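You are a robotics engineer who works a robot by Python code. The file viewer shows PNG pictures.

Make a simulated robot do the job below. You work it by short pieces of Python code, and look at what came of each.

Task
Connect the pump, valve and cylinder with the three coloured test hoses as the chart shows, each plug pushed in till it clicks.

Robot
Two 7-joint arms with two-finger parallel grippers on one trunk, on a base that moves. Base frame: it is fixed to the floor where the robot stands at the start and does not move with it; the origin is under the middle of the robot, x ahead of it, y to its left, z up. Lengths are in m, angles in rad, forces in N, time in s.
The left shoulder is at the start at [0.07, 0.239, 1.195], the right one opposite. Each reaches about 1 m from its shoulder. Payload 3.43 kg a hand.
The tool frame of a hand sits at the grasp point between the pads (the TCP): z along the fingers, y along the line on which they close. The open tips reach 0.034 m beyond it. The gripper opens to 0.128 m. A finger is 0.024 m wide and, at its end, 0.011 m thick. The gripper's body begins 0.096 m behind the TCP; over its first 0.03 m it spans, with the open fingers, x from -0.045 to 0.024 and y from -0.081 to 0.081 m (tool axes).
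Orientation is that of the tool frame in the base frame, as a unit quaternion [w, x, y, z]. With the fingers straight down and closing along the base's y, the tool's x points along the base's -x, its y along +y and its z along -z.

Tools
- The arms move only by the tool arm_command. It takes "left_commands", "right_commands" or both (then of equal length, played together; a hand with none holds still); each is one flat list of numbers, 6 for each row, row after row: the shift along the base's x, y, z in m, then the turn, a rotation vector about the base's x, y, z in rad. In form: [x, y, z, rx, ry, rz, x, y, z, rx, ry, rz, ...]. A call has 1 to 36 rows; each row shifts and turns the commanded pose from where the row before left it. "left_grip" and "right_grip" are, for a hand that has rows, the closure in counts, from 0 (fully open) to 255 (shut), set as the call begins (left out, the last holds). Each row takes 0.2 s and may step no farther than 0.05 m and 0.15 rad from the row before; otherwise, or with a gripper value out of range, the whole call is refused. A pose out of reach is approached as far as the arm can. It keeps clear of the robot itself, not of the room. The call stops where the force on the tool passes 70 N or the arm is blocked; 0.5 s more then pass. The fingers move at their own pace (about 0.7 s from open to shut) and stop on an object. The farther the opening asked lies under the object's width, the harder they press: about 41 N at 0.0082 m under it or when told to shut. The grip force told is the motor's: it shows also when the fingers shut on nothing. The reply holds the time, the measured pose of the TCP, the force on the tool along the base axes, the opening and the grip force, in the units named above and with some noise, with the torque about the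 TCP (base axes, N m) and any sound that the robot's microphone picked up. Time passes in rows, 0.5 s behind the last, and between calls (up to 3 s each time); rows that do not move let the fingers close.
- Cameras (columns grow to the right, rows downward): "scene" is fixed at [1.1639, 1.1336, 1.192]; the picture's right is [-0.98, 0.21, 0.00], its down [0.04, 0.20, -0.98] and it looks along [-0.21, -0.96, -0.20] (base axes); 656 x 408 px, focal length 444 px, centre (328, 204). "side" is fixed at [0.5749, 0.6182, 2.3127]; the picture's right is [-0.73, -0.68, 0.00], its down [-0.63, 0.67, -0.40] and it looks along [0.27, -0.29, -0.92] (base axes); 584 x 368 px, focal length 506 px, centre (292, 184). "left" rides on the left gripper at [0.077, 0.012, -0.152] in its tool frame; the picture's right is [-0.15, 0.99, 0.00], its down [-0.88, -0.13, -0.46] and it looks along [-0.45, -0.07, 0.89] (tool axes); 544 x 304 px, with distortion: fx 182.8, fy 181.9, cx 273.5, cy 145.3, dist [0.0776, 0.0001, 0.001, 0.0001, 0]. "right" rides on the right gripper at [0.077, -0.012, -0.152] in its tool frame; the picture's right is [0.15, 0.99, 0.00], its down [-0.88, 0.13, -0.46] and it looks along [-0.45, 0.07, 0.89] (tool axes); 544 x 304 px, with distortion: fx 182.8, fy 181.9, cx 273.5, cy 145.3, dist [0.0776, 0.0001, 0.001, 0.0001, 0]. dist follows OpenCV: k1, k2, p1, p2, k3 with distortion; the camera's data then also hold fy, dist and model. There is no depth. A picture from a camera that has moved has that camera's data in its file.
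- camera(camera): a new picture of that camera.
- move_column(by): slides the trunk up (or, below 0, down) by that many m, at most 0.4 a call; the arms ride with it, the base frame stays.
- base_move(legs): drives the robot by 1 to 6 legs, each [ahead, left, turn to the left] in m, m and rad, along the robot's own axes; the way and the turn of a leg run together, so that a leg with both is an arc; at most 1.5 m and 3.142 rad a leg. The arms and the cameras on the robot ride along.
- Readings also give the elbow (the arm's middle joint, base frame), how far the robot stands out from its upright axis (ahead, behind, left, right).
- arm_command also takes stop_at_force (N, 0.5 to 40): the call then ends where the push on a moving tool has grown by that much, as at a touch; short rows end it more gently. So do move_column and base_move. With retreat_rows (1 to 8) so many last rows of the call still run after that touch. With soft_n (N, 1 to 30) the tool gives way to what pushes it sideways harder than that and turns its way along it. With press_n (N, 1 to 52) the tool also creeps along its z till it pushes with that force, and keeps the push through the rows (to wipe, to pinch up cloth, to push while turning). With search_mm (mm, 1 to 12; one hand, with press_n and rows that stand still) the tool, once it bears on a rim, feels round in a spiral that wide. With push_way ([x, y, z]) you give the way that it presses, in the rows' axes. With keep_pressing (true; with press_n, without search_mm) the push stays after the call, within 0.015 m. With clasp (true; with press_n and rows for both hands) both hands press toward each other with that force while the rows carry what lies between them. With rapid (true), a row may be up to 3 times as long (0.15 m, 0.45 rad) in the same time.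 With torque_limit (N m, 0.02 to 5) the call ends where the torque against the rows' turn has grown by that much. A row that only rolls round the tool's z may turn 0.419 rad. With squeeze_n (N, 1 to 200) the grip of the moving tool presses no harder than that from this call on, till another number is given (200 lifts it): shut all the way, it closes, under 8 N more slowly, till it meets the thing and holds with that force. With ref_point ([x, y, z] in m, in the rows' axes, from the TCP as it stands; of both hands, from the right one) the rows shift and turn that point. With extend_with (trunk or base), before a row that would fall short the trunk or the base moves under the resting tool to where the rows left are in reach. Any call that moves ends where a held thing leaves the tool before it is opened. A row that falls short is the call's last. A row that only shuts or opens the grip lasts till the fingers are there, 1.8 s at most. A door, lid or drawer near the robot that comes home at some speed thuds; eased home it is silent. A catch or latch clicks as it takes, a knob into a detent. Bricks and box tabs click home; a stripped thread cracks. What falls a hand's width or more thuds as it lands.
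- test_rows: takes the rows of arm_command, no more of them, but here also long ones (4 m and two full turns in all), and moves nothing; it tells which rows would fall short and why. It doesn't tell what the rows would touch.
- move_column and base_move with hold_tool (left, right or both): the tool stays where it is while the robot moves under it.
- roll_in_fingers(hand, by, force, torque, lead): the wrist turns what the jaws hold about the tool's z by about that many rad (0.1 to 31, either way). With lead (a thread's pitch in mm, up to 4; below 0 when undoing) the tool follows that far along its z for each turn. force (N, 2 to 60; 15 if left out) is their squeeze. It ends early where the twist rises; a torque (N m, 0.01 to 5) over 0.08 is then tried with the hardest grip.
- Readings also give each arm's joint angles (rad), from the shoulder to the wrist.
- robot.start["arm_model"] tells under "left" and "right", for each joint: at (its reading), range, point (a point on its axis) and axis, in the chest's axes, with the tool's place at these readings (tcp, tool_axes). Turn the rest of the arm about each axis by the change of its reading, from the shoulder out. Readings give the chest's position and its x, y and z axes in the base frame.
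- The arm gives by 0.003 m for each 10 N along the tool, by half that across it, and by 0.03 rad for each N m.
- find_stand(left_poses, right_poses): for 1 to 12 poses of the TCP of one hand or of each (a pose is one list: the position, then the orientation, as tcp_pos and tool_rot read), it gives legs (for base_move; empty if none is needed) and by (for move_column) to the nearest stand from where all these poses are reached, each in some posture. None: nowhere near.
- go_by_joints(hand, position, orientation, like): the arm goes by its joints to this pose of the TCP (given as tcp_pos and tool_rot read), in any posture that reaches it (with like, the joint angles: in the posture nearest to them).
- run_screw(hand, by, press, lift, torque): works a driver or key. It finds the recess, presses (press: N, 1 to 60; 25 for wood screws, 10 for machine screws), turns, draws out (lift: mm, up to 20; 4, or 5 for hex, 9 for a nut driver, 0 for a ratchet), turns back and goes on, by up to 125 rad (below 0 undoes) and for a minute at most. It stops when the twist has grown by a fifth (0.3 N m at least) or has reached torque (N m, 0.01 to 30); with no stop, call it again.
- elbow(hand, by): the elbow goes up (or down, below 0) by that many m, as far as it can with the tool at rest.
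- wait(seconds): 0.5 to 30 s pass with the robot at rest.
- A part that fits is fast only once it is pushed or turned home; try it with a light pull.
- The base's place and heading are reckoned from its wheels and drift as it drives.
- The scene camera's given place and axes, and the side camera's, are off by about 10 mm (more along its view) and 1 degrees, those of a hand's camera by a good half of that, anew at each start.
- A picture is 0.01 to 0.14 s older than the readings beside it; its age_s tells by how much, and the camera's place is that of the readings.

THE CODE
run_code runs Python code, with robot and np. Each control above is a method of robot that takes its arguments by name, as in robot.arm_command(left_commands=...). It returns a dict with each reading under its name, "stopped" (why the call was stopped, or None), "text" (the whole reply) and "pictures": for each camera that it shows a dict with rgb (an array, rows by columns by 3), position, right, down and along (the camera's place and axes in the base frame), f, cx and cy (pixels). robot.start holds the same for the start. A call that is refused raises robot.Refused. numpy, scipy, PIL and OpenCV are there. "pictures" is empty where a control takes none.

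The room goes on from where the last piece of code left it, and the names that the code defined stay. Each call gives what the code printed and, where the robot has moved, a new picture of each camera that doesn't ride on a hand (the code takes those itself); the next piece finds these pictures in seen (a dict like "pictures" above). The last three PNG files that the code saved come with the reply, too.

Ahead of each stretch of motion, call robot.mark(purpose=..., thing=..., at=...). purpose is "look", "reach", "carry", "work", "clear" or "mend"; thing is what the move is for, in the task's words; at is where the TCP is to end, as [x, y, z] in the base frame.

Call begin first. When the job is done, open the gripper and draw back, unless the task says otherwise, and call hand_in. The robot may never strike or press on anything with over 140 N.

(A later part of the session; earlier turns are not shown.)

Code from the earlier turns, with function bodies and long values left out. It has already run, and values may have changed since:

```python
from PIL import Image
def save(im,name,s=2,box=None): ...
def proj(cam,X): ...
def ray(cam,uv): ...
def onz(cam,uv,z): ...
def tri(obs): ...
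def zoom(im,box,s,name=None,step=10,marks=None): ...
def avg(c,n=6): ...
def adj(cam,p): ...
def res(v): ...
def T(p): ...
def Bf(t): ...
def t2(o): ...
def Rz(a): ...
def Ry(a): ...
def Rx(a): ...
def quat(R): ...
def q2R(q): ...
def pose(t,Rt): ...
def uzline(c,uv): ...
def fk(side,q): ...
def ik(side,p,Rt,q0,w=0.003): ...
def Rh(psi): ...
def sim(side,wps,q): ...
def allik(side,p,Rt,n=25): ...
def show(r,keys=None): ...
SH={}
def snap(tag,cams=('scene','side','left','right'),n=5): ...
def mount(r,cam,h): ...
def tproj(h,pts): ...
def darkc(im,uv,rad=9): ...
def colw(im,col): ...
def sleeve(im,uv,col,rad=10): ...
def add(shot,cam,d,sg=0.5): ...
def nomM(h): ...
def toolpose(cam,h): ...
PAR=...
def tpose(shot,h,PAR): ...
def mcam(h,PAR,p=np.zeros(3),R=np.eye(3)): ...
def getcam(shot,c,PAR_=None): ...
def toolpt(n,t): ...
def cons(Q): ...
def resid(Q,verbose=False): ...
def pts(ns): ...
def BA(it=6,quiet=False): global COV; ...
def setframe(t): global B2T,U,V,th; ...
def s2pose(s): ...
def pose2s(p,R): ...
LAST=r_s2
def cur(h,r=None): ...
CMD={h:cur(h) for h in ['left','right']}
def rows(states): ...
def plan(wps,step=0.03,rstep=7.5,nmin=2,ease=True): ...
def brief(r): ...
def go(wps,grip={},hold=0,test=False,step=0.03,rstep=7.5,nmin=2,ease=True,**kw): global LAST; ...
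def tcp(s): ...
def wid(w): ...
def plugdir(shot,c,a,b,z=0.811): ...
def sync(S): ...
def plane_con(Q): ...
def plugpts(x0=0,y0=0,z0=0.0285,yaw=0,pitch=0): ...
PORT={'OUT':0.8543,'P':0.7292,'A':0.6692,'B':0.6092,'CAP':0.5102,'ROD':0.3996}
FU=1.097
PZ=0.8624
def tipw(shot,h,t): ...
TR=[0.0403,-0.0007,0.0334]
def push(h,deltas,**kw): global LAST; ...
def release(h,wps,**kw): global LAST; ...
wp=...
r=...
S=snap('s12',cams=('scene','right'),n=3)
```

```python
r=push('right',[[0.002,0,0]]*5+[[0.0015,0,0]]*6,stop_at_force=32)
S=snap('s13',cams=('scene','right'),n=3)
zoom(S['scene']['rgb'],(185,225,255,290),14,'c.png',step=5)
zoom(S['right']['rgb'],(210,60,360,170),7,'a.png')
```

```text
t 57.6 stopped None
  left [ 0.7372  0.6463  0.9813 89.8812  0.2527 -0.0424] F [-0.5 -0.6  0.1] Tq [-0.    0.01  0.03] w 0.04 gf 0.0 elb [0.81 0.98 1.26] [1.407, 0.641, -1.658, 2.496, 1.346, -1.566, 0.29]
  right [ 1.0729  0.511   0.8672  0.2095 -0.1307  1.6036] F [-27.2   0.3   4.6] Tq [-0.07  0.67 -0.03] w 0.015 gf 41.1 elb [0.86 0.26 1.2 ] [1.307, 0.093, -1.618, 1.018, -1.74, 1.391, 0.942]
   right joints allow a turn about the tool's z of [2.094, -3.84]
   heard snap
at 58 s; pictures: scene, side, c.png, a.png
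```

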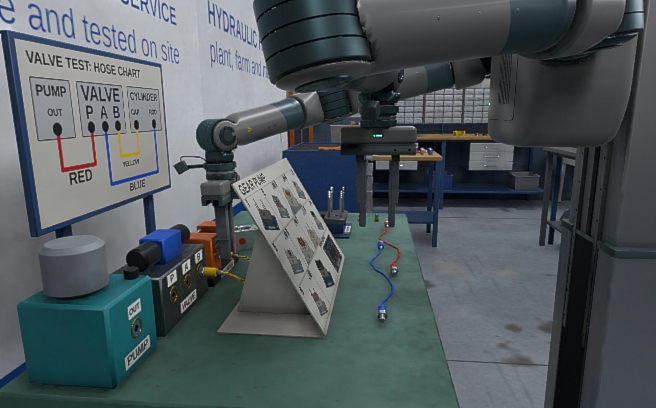

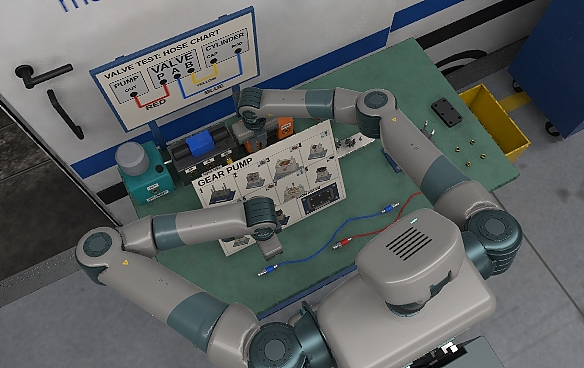

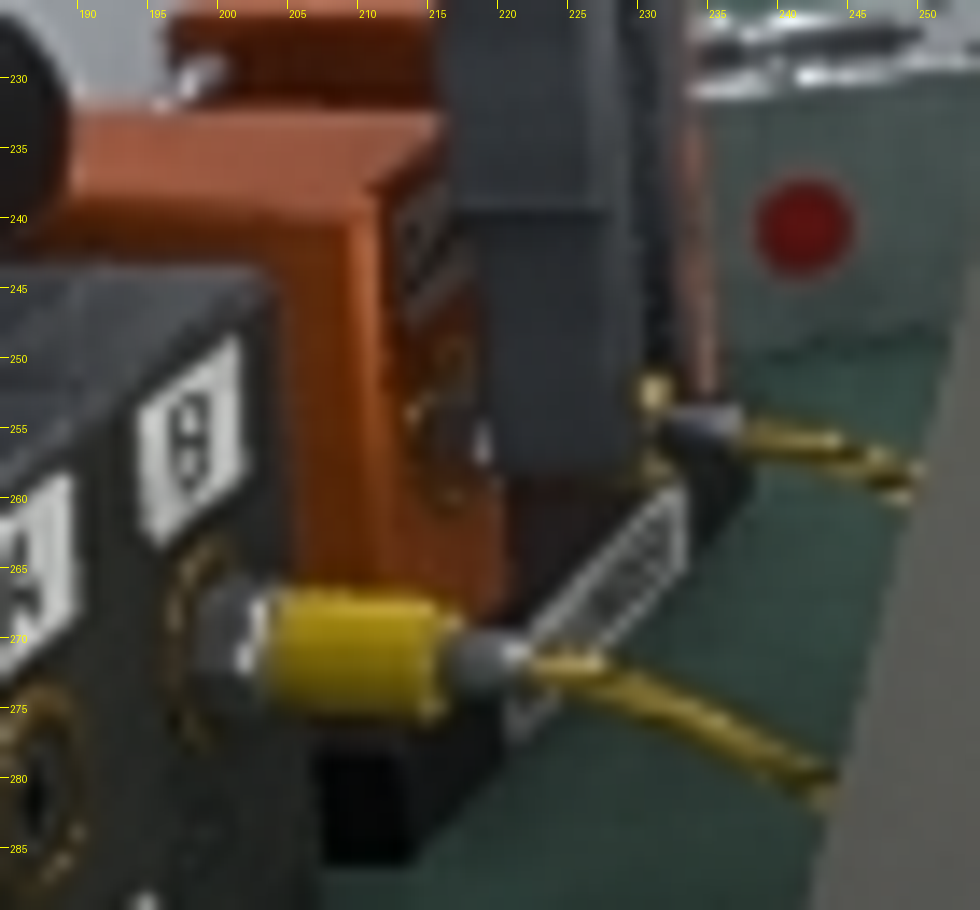

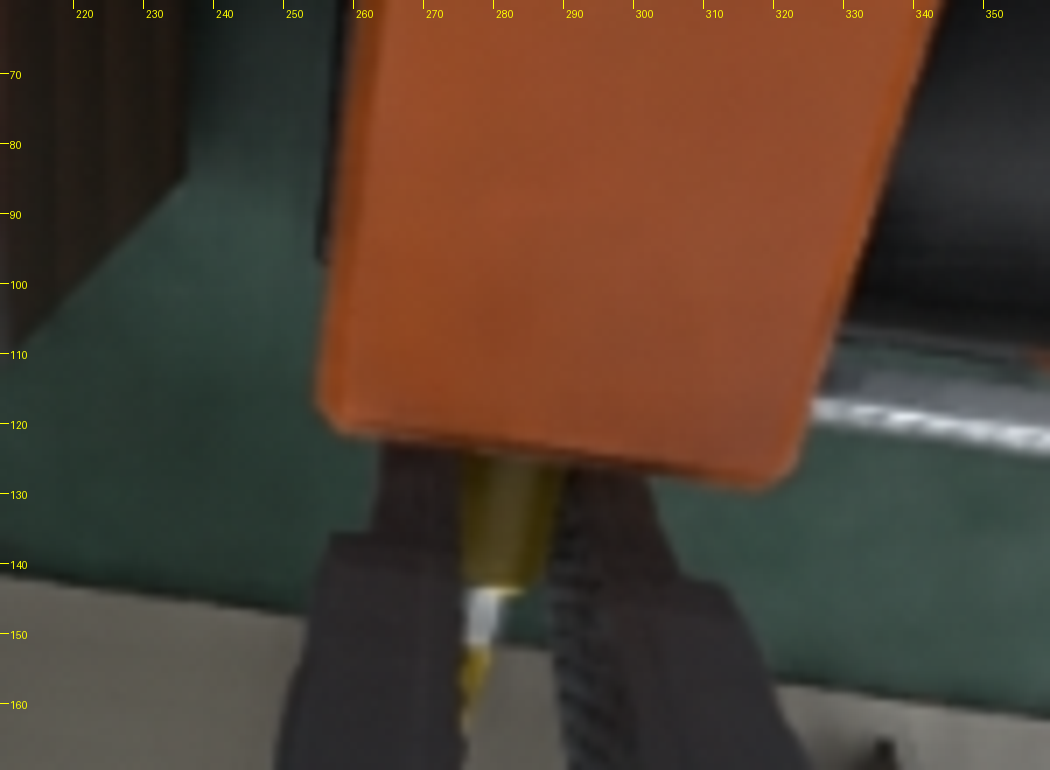

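```python
def pull(h,back=0.0155):
    r=push(h,[[-0.005,0,0],[-0.005,0,0],[-(back-0.01)/2,0,0],[-(back-0.01)/2,0,0],[0,0,0],[0,0,0]])
    F=T(r[h+'_mean force']); print('pull',F); return r,F[0]
r,F=pull('right')
if F>4 and cur('right')[0]>1.0695:
    CMD['right']=np.array([1.0685,0.5105,0.8665,0,0,0])
    robot.mark(purpose='clear',thing='yellow hose plug in cylinder port CAP',at=tcp([1.052,0.48,1.11,0,0,0]))
    r=release('right',[[1.065,0.51,0.93,0,0,0],[1.052,0.485,1.11,0,0,0]])
    bL=T(PAR['p:bL']); bR=T(PAR['p:bR'])
    print(plugdir('s11','left',(266,81),(271,114)),plugdir('s6','left',(416.5,127),(392.5,130)),T(onz(getcam('s11','left'),sleeve(SH['s11']['left']['rgb'],(269,102),'b'),0.811)))
    wp={'right':[[0.96,0.42,1.15,-18,0,0],[0.80,0.30,1.08,-62,0,0],[0.732,0.235,0.95,-88,0,0],[bR[0],bR[1],0.85,-90,0,0]],
        'left':[[0.739,0.648,0.975,90,0,0],[0.735,0.648,0.95,90,0,0],[0.73,0.648,0.90,90,0,0],[bL[0],bL[1],0.85,90,0,0]]}
    go(wp,test=True)
    robot.mark(purpose='reach',thing='blue hose plugs',at=tcp(wp['right'][-1]))
    r=go(wp)
    S=snap('s14',n=3)
    a=zoom(S['left']['rgb'],(220,80,320,170),8,marks=proj(getcam('s14','left'),PAR['p:bL'])); b=zoom(S['right']['rgb'],(230,70,330,160),8,marks=proj(getcam('s14','right'),PAR['p:bR']))
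    Image.fromarray(np.hstack([np.array(a),np.array(b)])).save('a.png')
    zoom(S['scene']['rgb'],(160,210,420,340),6,'c.png')
    save(np.vstack([S['left']['rgb'],S['right']['rgb']]),'hands.png',2)
```

```text
t 58.8 stopped None
  left [ 0.742   0.6471  0.9811 89.881   0.3202  0.0502] F [-0.4 -0.5 -0.3] Tq [ 0.03 -0.01 -0.01] w 0.04 gf 0.0 elb [0.81 0.98 1.26] [1.407, 0.639, -1.658, 2.505, 1.344, -1.567, 0.298]
  right [ 1.0721  0.5104  0.8667  0.339   0.2783 -0.3051] F [ 9.2  6.  -2.6] Tq [ 0.1  -0.04  0.13] w 0.015 gf 41.2 elb [0.86 0.24 1.2 ] [1.309, 0.131, -1.625, 1.114, -1.775, 1.368, 1.005]
   left_mean force [0.34, -0.06, 0.33]
   right_mean force [8.24, 2.08, -1.38]
   right joints allow a turn about the tool's z of [2.094, -4.014]
pull [ 7.21754184  4.4867683  -1.38      ]
t 63.4 stopped None
  left [ 0.7416  0.6467  0.9808 89.8812  0.2527 -0.0424] F [-0.7  0.7  0.1] Tq [-0.01  0.01  0.01] w 0.04 gf 0.1 elb [0.81 0.98 1.26] [1.407, 0.641, -1.658, 2.501, 1.344, -1.567, 0.297]
  right [ 1.0521  0.4832  1.1108 -0.0187  0.3573 -0.0603] F [-1.  -0.2  0.3] Tq [ 0.02 -0.02 -0.03] w 0.04 gf 0.1 elb [0.87 0.19 1.34] [1.613, 0.25, -1.473, 1.363, -1.555, 1.677, 1.119]
   right joints allow a turn about the tool's z of [1.92, -4.014]
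(np.float64(89.18089308501581), np.float64(0.0626120305096533)) (np.float64(-90.53428652067126), np.float64(0.06723387348548027)) [0.72515825 0.64618903 0.811     ]
rows 22
right hand would fall short: row 16, 17 (row 16: joint 4 at its end (1 is at the shoulder); short by 0.032 m and 0.087 rad; another posture of the arm reaches the last pose; with extend_with the robot looks for a place from which the rows are in reach)
rows 22
t 68.0 stopped None
  left [ 0.7321  0.6474  0.919  89.8812  0.2527 -0.0424] F [ 0.3 -0.1  0. ] Tq [-0.01 -0.   -0.02] w 0.04 gf 0.1 elb [0.79 0.98 1.21] [1.278, 0.646, -1.749, 2.461, 1.15, -1.536, 0.272]
  right [  0.7577   0.2564   1.0213 -78.1379  -0.1701   0.1536] F [0.2 0.3 0.3] Tq [-0.01  0.04  0.  ] w 0.04 gf 0.1 elb [ 0.7  -0.08  1.29] [1.454, 1.011, -1.553, 2.519, -1.674, 1.573, 2.871]
   right hand out of reach, approached as far as the arm can row 16 (row 16: joint 4 at its end (1 is at the shoulder); short by 0.032 m and 0.087 rad)
   left joints allow a turn about the tool's z of [3.665, -2.967]
   right joints allow a turn about the tool's z of [0.0, -5.76]
at 68 s; pictures: scene, side, a.png, c.png, hands.png
```

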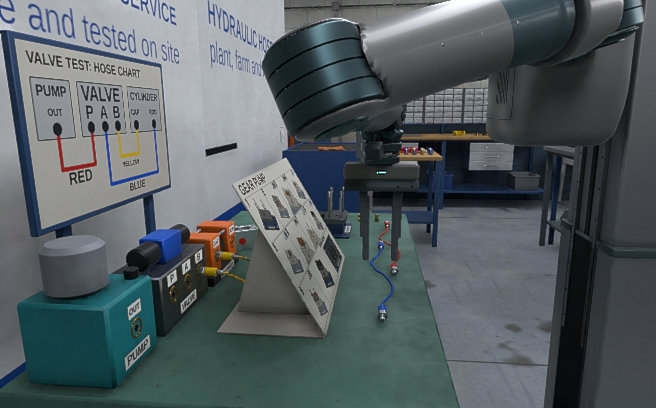

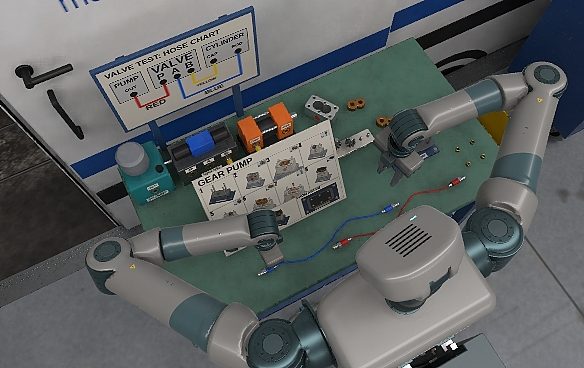

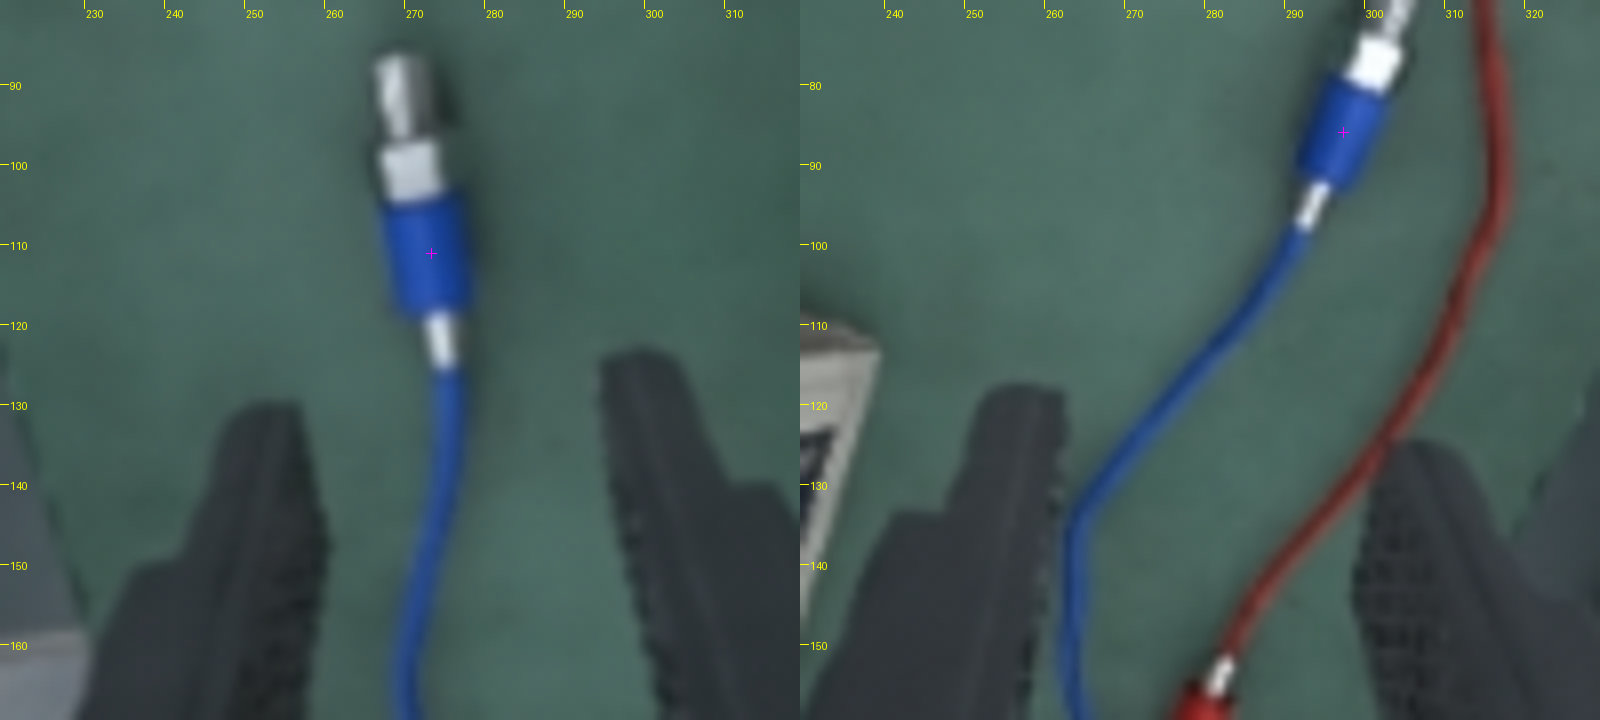

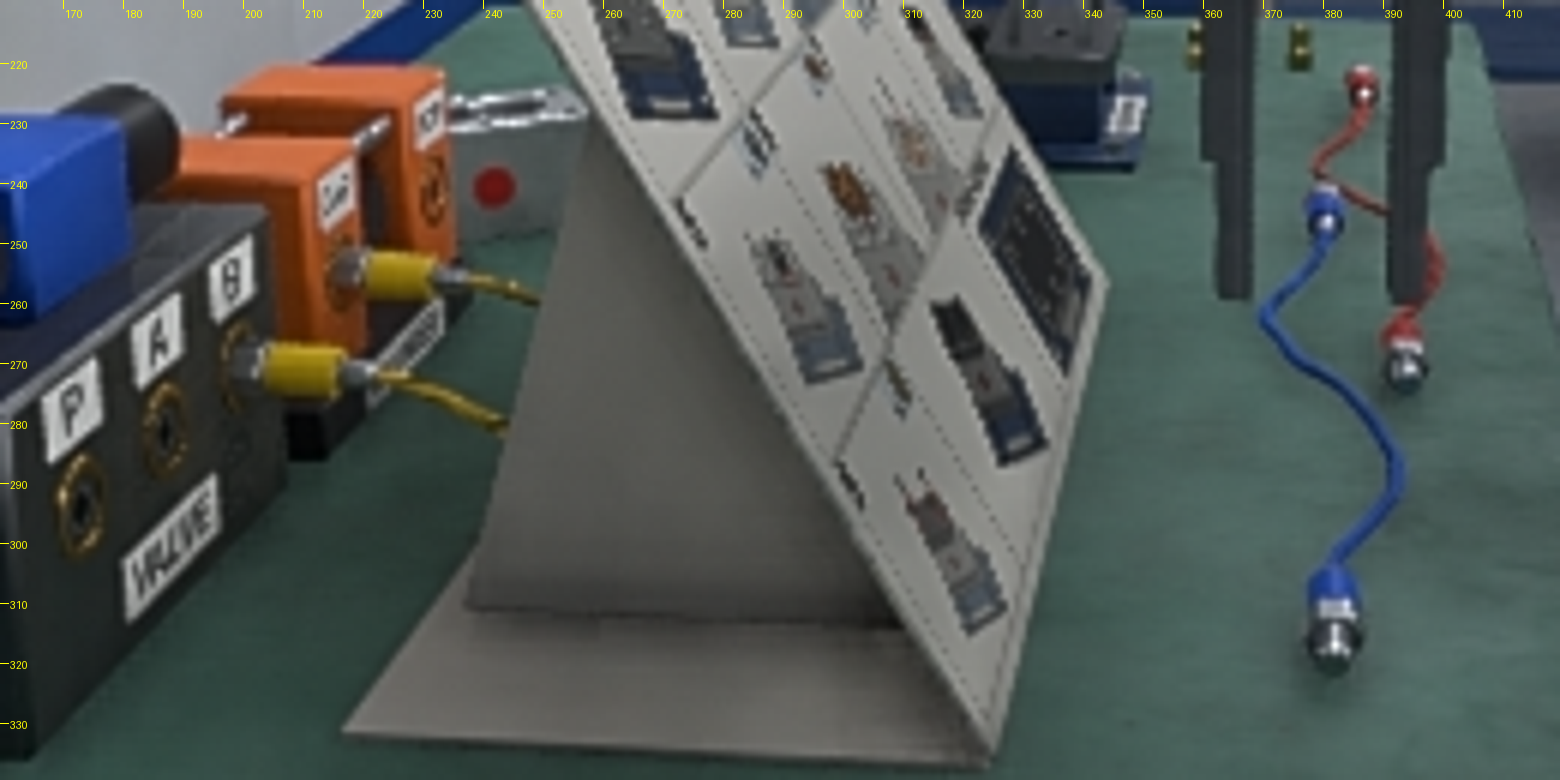

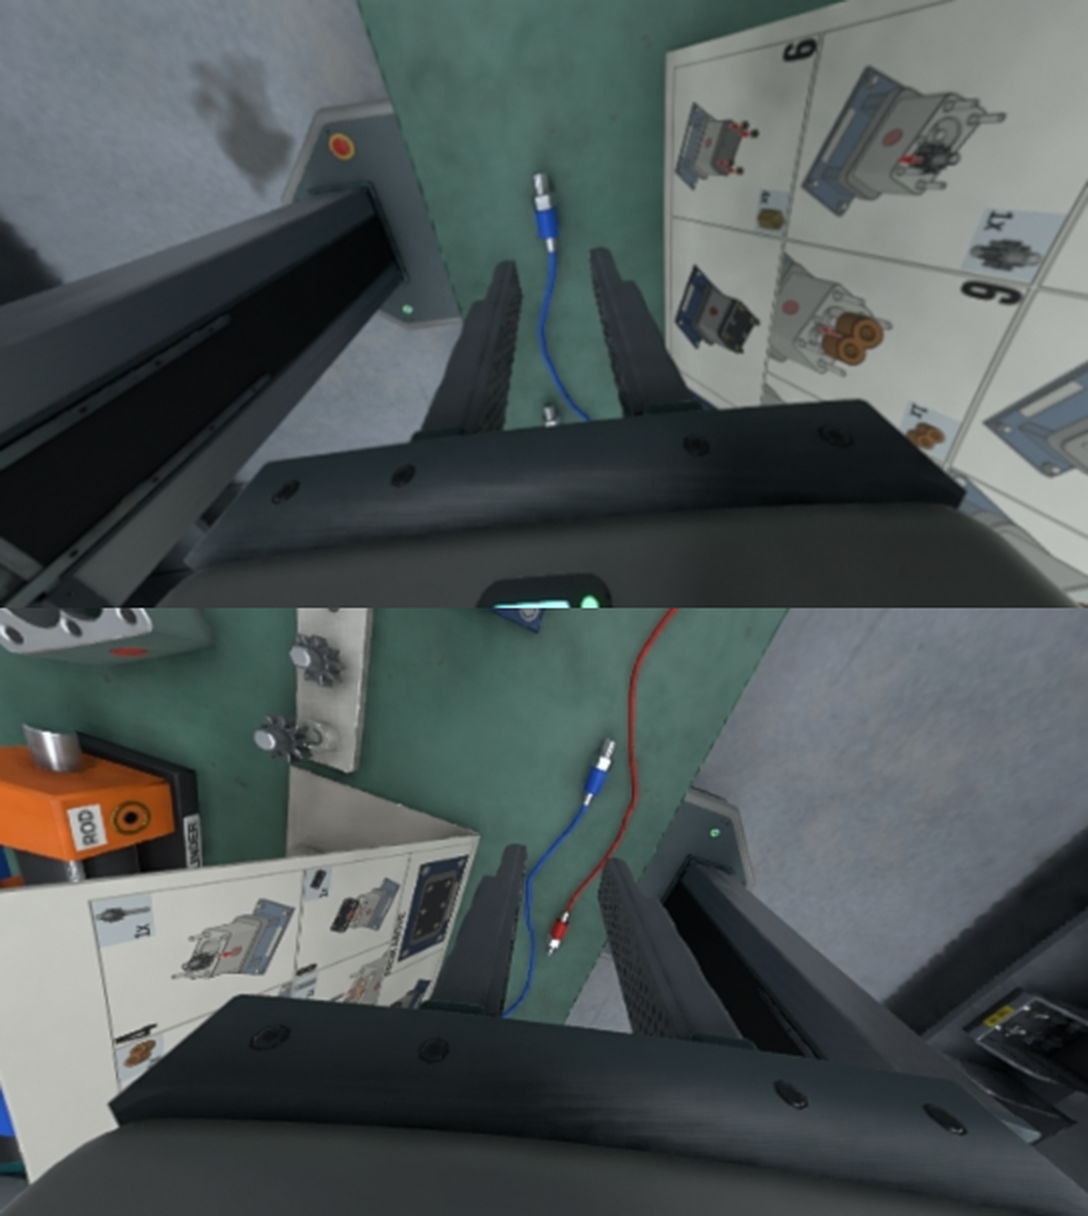

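```python
for h in ['left','right']: CMD[h]=0.5*cur(h)+0.5*pose2s(*tpose('s14',h,PAR))
print(CMD)
cl=getcam('s14','left'); cr=getcam('s14','right')
print(T(onz(cl,sleeve(S['left']['rgb'],(273,111),'b'),0.811)),T(onz(cr,sleeve(S['right']['rgb'],(297,86),'b'),0.811)),plugdir('s14','left',(269.9,86.5),(275.2,125)),plugdir('s14','right',(304.7,66),(292.2,98)))
wp={'right':[[0.752,0.245,0.94,-81,0,0],[0.735,0.233,0.885,-87,0,0],[0.727,0.231,0.85,-90,0,0],[0.727,0.231,0.81,-90,0,0]],
    'left':[[0.730,0.6465,0.89,90,0,0],[0.727,0.6465,0.865,90,0,0],[0.726,0.6465,0.85,90,0,0],[0.726,0.6465,0.81,90,0,0]]}
st=go(wp,test=True)
def chestT(r): return np.array(r['chest position']),np.array(r['chest axes']).T
def simst(h,st):
    cp,cR=chestT(LAST); q=np.array(LAST[h+'_joint angles'])
    for s_ in st[::2]:
        p,R=s2pose(s_); q,e=ik(h,cR.T@(p-cp),cR.T@R,q); print(np.round(s_[:4],3),np.round(q,2),round(e,4))
simst('right',st['right'])
```

```text
{'left': array([ 0.73225076,  0.64797379,  0.91930938, 89.99525957,  0.23019601, -0.03076823]), 'right': array([  0.75803577,   0.25582595,   1.02254093, -78.14133377,  -0.12312224,   0.1389187 ])}
[0.72667379 0.64683569 0.811     ] [0.72719075 0.23041257 0.811     ] (np.float64(88.85600764367494), np.float64(0.0630525973359861)) (np.float64(-88.74850283423862), np.float64(0.06361740298781829))
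rows 10
every row is in reach
[  0.758   0.256   1.023 -78.141] [ 1.46  1.   -1.56  2.48 -1.66  1.57  2.84] 0.0056
[  0.757   0.253   0.993 -78.598] [ 1.4   1.01 -1.61  2.48 -1.76  1.53  2.85] 0.003
[  0.752   0.245   0.941 -80.95 ] [ 1.29  1.03 -1.67  2.47 -1.92  1.48  2.87] 0.0
[  0.737   0.234   0.891 -86.359] [ 1.18  1.06 -1.72  2.44 -2.08  1.41  2.95] 0.0
[  0.727   0.231   0.839 -90.   ] [ 0.98  1.05 -1.65  2.38 -2.21  1.4   2.97] 0.0
[  0.727   0.231   0.81  -90.   ] [ 0.93  1.03 -1.67  2.32 -2.27  1.35  2.96] 0.0
at 68 s; pictures: scene, side
```

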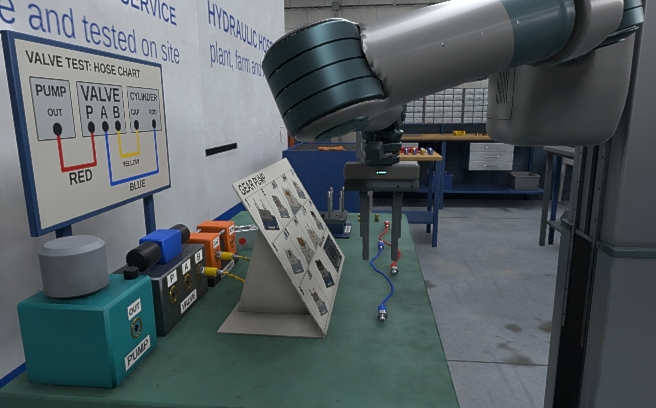

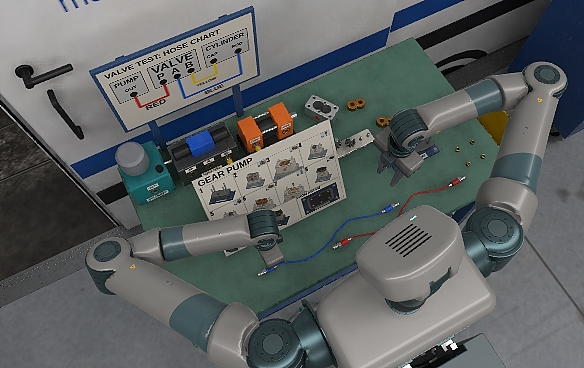

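```python
wp={'right':[[0.752,0.245,0.94,-80,0,0],[0.735,0.233,0.885,-85,0,0],[0.7272,0.2315,0.84,-87,0,0]],
    'left':[[0.730,0.6465,0.89,89.5,0,0],[0.727,0.646,0.865,89,0,0],[0.7266,0.6458,0.84,89,0,0]]}
robot.mark(purpose='reach',thing='blue hose plugs',at=tcp([0.727,0.2315,0.81,-87,0,0]))
r=go(wp,grip={'left':wid(0.036),'right':wid(0.034)},step=0.025,hold=1)
S=snap('s15',n=3)
def intool(shot,h,col,uv,z=0.8105):
    c=getcam(shot,h); X=onz(c,sleeve(SH[shot][h]['rgb'],uv,col,12),z); p,R=tpose(shot,h,PAR); return T(X),T(X)-pose2s(p,R)[:3]
for h,n in [('left','bL'),('right','bR')]:
    print(h,np.round(pose2s(*tpose('s15',h,PAR)),4),np.round(intool('s15',h,'b',proj(getcam('s15',h),PAR['p:'+n])),4))
a=zoom(S['left']['rgb'],(220,80,320,170),8,marks=proj(getcam('s15','left'),PAR['p:bL'])); b=zoom(S['right']['rgb'],(235,70,335,160),8,marks=proj(getcam('s15','right'),PAR['p:bR']))
Image.fromarray(np.hstack([np.array(a),np.array(b)])).save('a.png')
```

```text
rows 11
t 70.6 stopped None
  left [ 0.7259  0.6453  0.8414 89.1482 -0.0408 -0.2529] F [-0.5  0.2  0.5] Tq [ 0.02  0.02 -0.01] w 0.0364 gf 0.0 elb [0.77 0.98 1.16] [1.143, 0.632, -1.836, 2.36, 0.955, -1.477, 0.218]
  right [  0.7256   0.232    0.8391 -87.0024  -0.1399  -0.1814] F [-0.  -0.6  0.2] Tq [ 0.03 -0.01  0.02] w 0.0339 gf 0.0 elb [ 0.66 -0.08  1.19] [1.068, 1.042, -1.756, 2.395, -2.208, 1.365, 2.967]
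   left joints allow a turn about the tool's z of [3.665, -3.142]
   right joints allow a turn about the tool's z of [0.0, -6.283]
left [ 0.726   0.6457  0.8395 88.981   0.029  -0.1572] [[ 0.726   0.6464  0.8105]
 [ 0.      0.0007 -0.029 ]]
right [  0.7267   0.2327   0.84   -87.1654  -0.2866  -0.0643] [[ 0.7266  0.2325  0.8105]
 [-0.0001 -0.0001 -0.0295]]
at 71 s; pictures: scene, side, a.png
```

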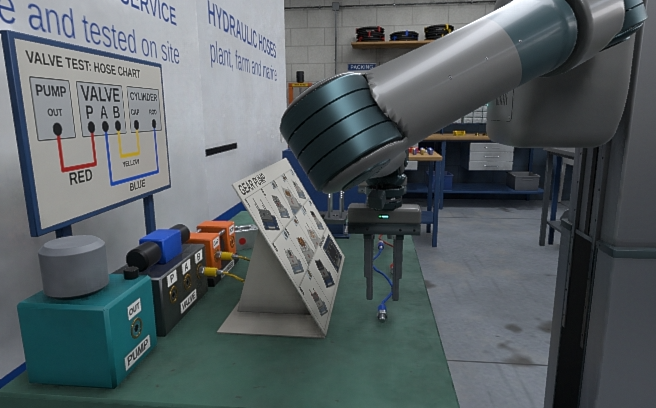

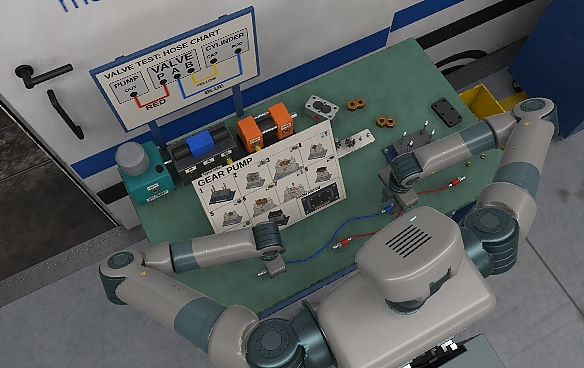

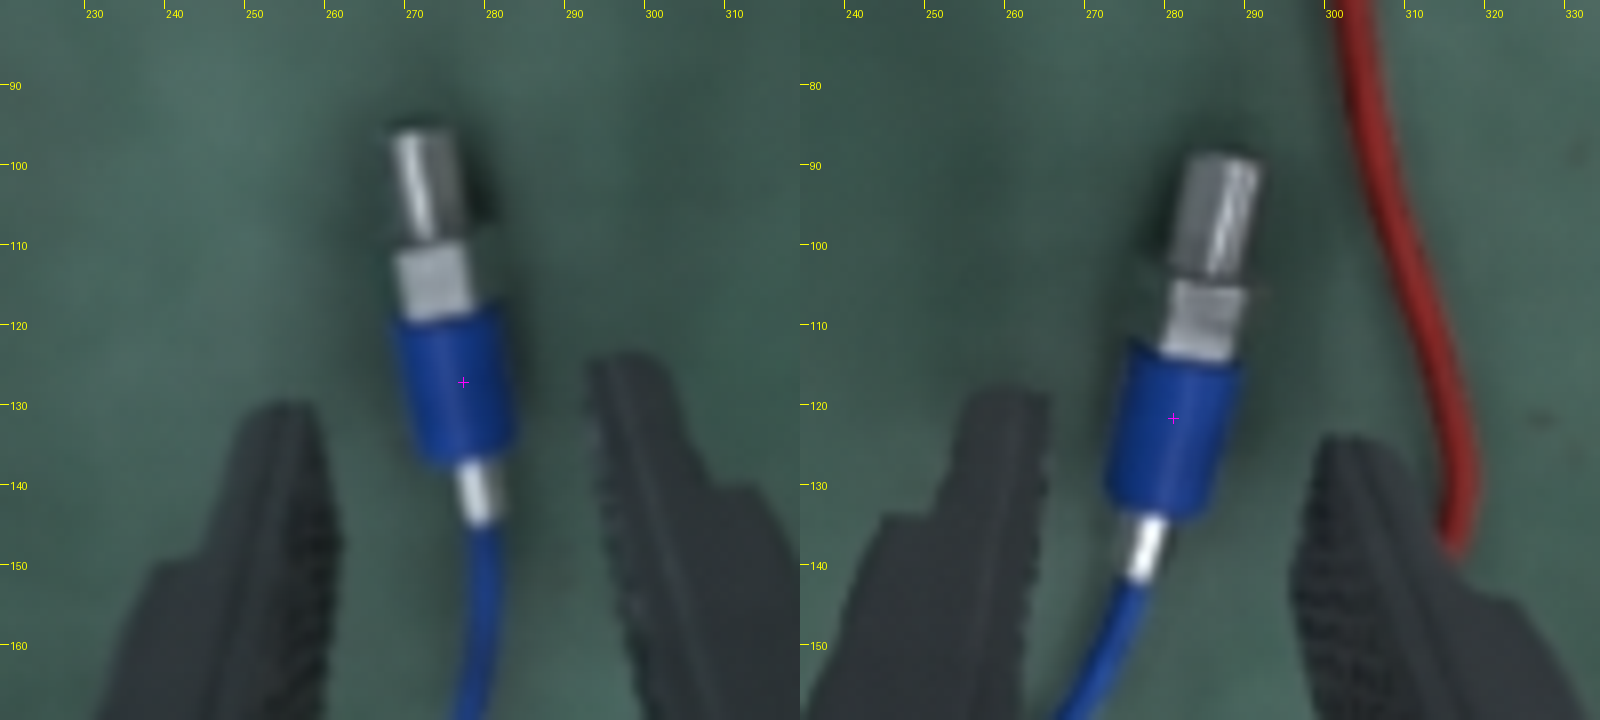

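```python
sL=CMD['left']+[0,-0.0003,-0.0300,0,0,0]; sR=CMD['right']+[0,0.001,-0.0295,0,0,0]
r=go({'left':[sL],'right':[sR]},step=0.011)
r=go({'left':[sL],'right':[sR]},grip={'left':255,'right':255},nmin=1,ease=False,hold=3)
S=snap('s16',n=2); print([np.round(pose2s(*toolpose(S[h],h)),4) for h in ['left','right']])
a=zoom(S['left']['rgb'],(235,85,315,175),9); b=zoom(S['right']['rgb'],(240,80,320,170),9)
Image.fromarray(np.hstack([np.array(a),np.array(b)])).save('a.png')
wp={'left':[[0.738,0.647,0.90,85,0,0],[0.81,0.657,1.06,52,0,0],[0.92,0.664,1.165,8,0,0],[1.022,0.667,1.15,0,0,0],[1.049,0.6692,1.07,0,0,0],[1.049,0.6692,0.93,0,0,0]],
    'right':[[0.745,0.245,0.90,-81,0,0],[0.815,0.315,1.06,-50,0,0],[0.92,0.392,1.165,-8,0,0],[1.022,0.402,1.15,0,0,0],[1.049,0.3996,1.07,0,0,0],[1.049,0.3996,0.93,0,0,0]]}
st=go(wp,test=True,step=0.028)
print(np.round(st['left'][:,[0,1,2,3]],3))
```

```text
rows 5
t 72.0 stopped None
  left [ 0.7254  0.6448  0.8106 89.1483  0.0261 -0.1599] F [ 0.2  0.3 -0.5] Tq [0.04 0.04 0.01] w 0.0364 gf 0.0 elb [0.77 0.97 1.15] [1.101, 0.625, -1.873, 2.299, 0.894, -1.431, 0.199]
  right [  0.7266   0.2327   0.8114 -87.2539  -0.2305  -0.112 ] F [-0.1 -0.   0.7] Tq [-0.05  0.    0.02] w 0.0339 gf 0.1 elb [ 0.66 -0.08  1.18] [1.014, 1.021, -1.766, 2.337, -2.264, 1.326, 2.958]
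   left joints allow a turn about the tool's z of [3.665, -3.316]
   right joints allow a turn about the tool's z of [0.175, -6.283]
rows 4
t 73.2 stopped None
  left [ 0.7254  0.6443  0.8108 89.1483  0.0261 -0.1599] F [ 0.7 -0.4 -0.1] Tq [-0.01  0.01  0.  ] w 0.0151 gf 41.1 elb [0.77 0.97 1.15] [1.101, 0.623, -1.873, 2.299, 0.897, -1.433, 0.199]
  right [  0.7256   0.2337   0.8117 -87.1627   0.2514  -0.0489] F [-0.2  0.2  0.2] Tq [-0.01 -0.01 -0.02] w 0.0153 gf 40.4 elb [ 0.65 -0.08  1.18] [1.009, 1.025, -1.766, 2.342, -2.278, 1.323, 2.962]
   left_mean force [0.0, 0.1, 0.08]
   right_mean force [-0.15, 0.08, -0.02]
   left joints allow a turn about the tool's z of [3.665, -3.316]
   right joints allow a turn about the tool's z of [0.175, -6.283]
[array([ 0.7254,  0.6445,  0.8102, 89.0572,  0.1393, -0.245 ]), array([  0.726 ,   0.2317,   0.8109, -87.2352,   0.1604,   0.0136])]
rows 31
every row is in reach
[[ 0.727  0.646  0.81  89.   ]
 [ 0.727  0.646  0.819 88.941]
 [ 0.729  0.646  0.839 88.46 ]
 [ 0.732  0.646  0.866 87.244]
 [ 0.736  0.647  0.891 85.634]
 [ 0.741  0.647  0.915 83.64 ]
 [ 0.749  0.649  0.94  80.504]
 [ 0.757  0.65   0.963 76.368]
 [ 0.768  0.652  0.987 71.47 ]
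 [ 0.779  0.653  1.009 66.044]
 [ 0.791  0.655  1.031 60.329]
 [ 0.804  0.656  1.051 54.558]
 [ 0.817  0.658  1.071 48.623]
 [ 0.832  0.659  1.093 41.256]
 [ 0.848  0.66   1.115 33.011]
 [ 0.866  0.661  1.135 24.69 ]
 [ 0.884  0.662  1.152 17.1  ]
 [ 0.904  0.663  1.162 11.045]
 [ 0.926  0.664  1.165  7.235]
 [ 0.954  0.665  1.163  4.302]
 [ 0.984  0.666  1.16   1.856]
 [ 1.011  0.667  1.154  0.317]
 [ 1.026  0.667  1.146  0.   ]
 [ 1.038  0.668  1.124  0.   ]
 [ 1.046  0.669  1.094  0.   ]
 [ 1.049  0.669  1.066  0.   ]
 [ 1.049  0.669  1.04   0.   ]
 [ 1.049  0.669  1.013  0.   ]
 [ 1.049  0.669  0.987  0.   ]
 [ 1.049  0.669  0.96   0.   ]
 [ 1.049  0.669  0.94   0.   ]
 [ 1.049  0.669  0.93   0.   ]]
at 73 s; pictures: scene, side, a.png
```

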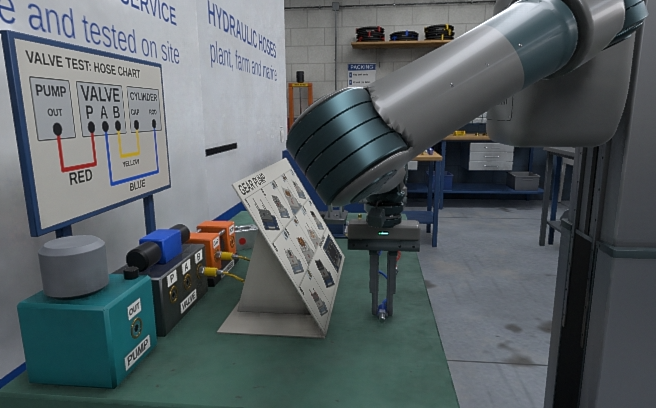

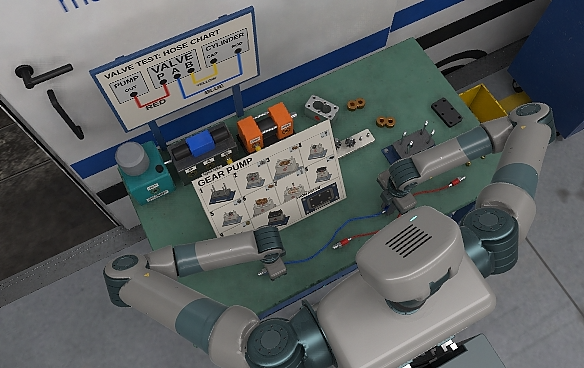

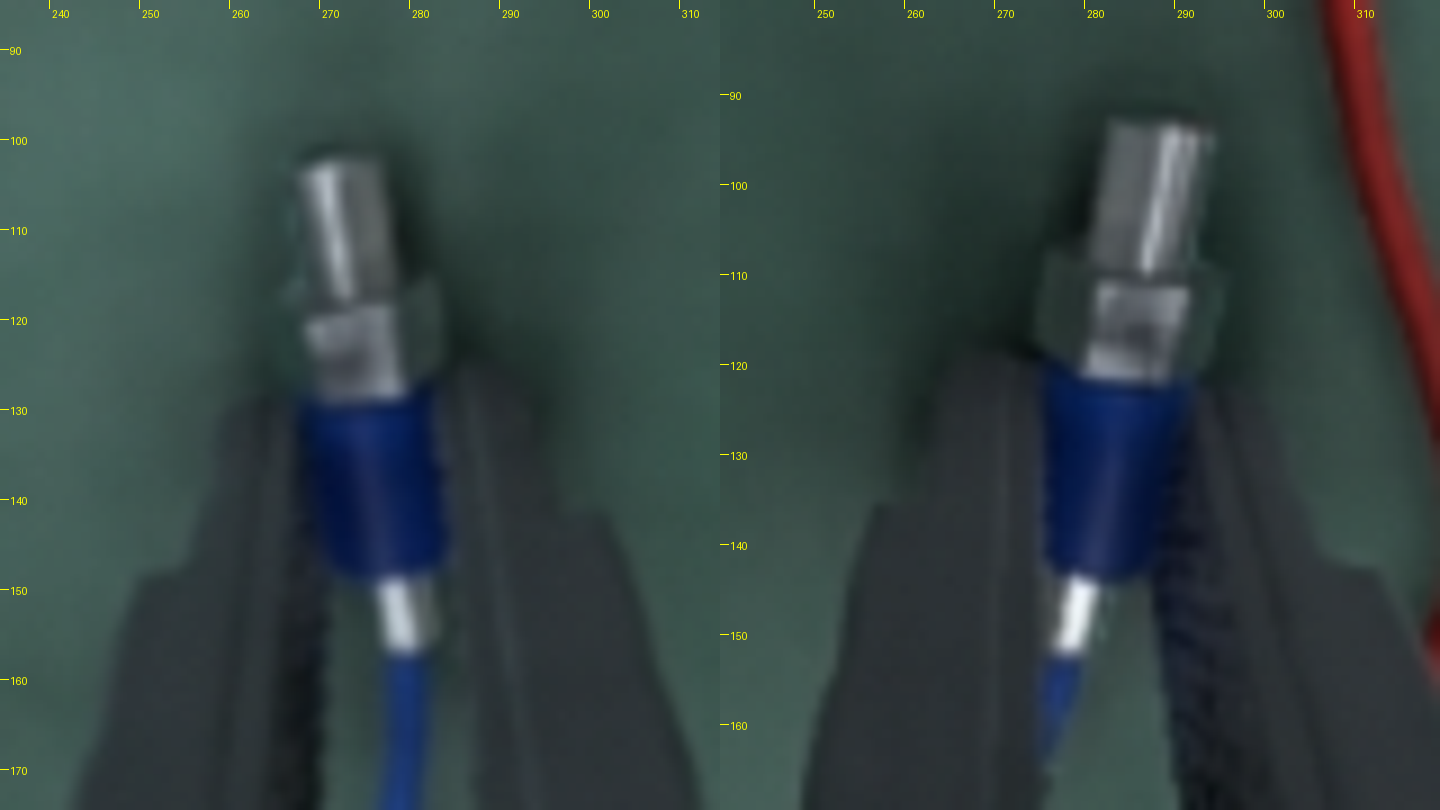

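```python
for h in ['left','right']: CMD[h]=0.5*cur(h)+0.5*pose2s(*tpose('s16',h,PAR))
robot.mark(purpose='carry',thing='blue hose',at=tcp(wp['left'][-1]))
r=go(wp,step=0.028)
S=snap('s17',n=4)
save(np.vstack([S['left']['rgb'],S['right']['rgb']]),'hands.png',2.5)
TL=[0.0405,-0.0003,0.0277]; TR=[0.0405,-0.0003,0.0285]
for h in ['left','right']: print(h,np.round(pose2s(*tpose('s17',h,PAR)),4))
zoom(S['scene']['rgb'],(175,200,265,290),13,'c.png',step=5,marks=proj(getcam('s17','scene'),[tipw('s17','left',TL),tipw('s17','right',TR)]))
```

```text
rows 31
t 80.0 stopped None
  left [ 1.0481  0.6707  0.9291 -0.0179 -0.3926  0.2868] F [ 0.2 -0.4 -1.2] Tq [ 0.01 -0.03 -0.01] w 0.0151 gf 41.2 elb [0.83 0.93 1.25] [1.396, 0.51, -1.609, 1.47, 1.435, -1.428, -2.171]
  right [ 1.049   0.4012  0.9292 -0.2458 -0.1727 -0.3752] F [ 0.2 -0.3 -0.4] Tq [ 0.   -0.01  0.01] w 0.0153 gf 40.9 elb [0.85 0.13 1.24] [1.375, 0.407, -1.576, 1.436, -1.749, 1.463, 1.045]
   left joints allow a turn about the tool's z of [0.698, -5.236]
   right joints allow a turn about the tool's z of [1.92, -4.014]
left [ 1.05    0.6695  0.9296 -0.0339 -0.3528  0.3666]
right [ 1.05    0.4003  0.9301 -0.2229 -0.2689 -0.1769]
at 80 s; pictures: scene, side, hands.png, c.png
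```

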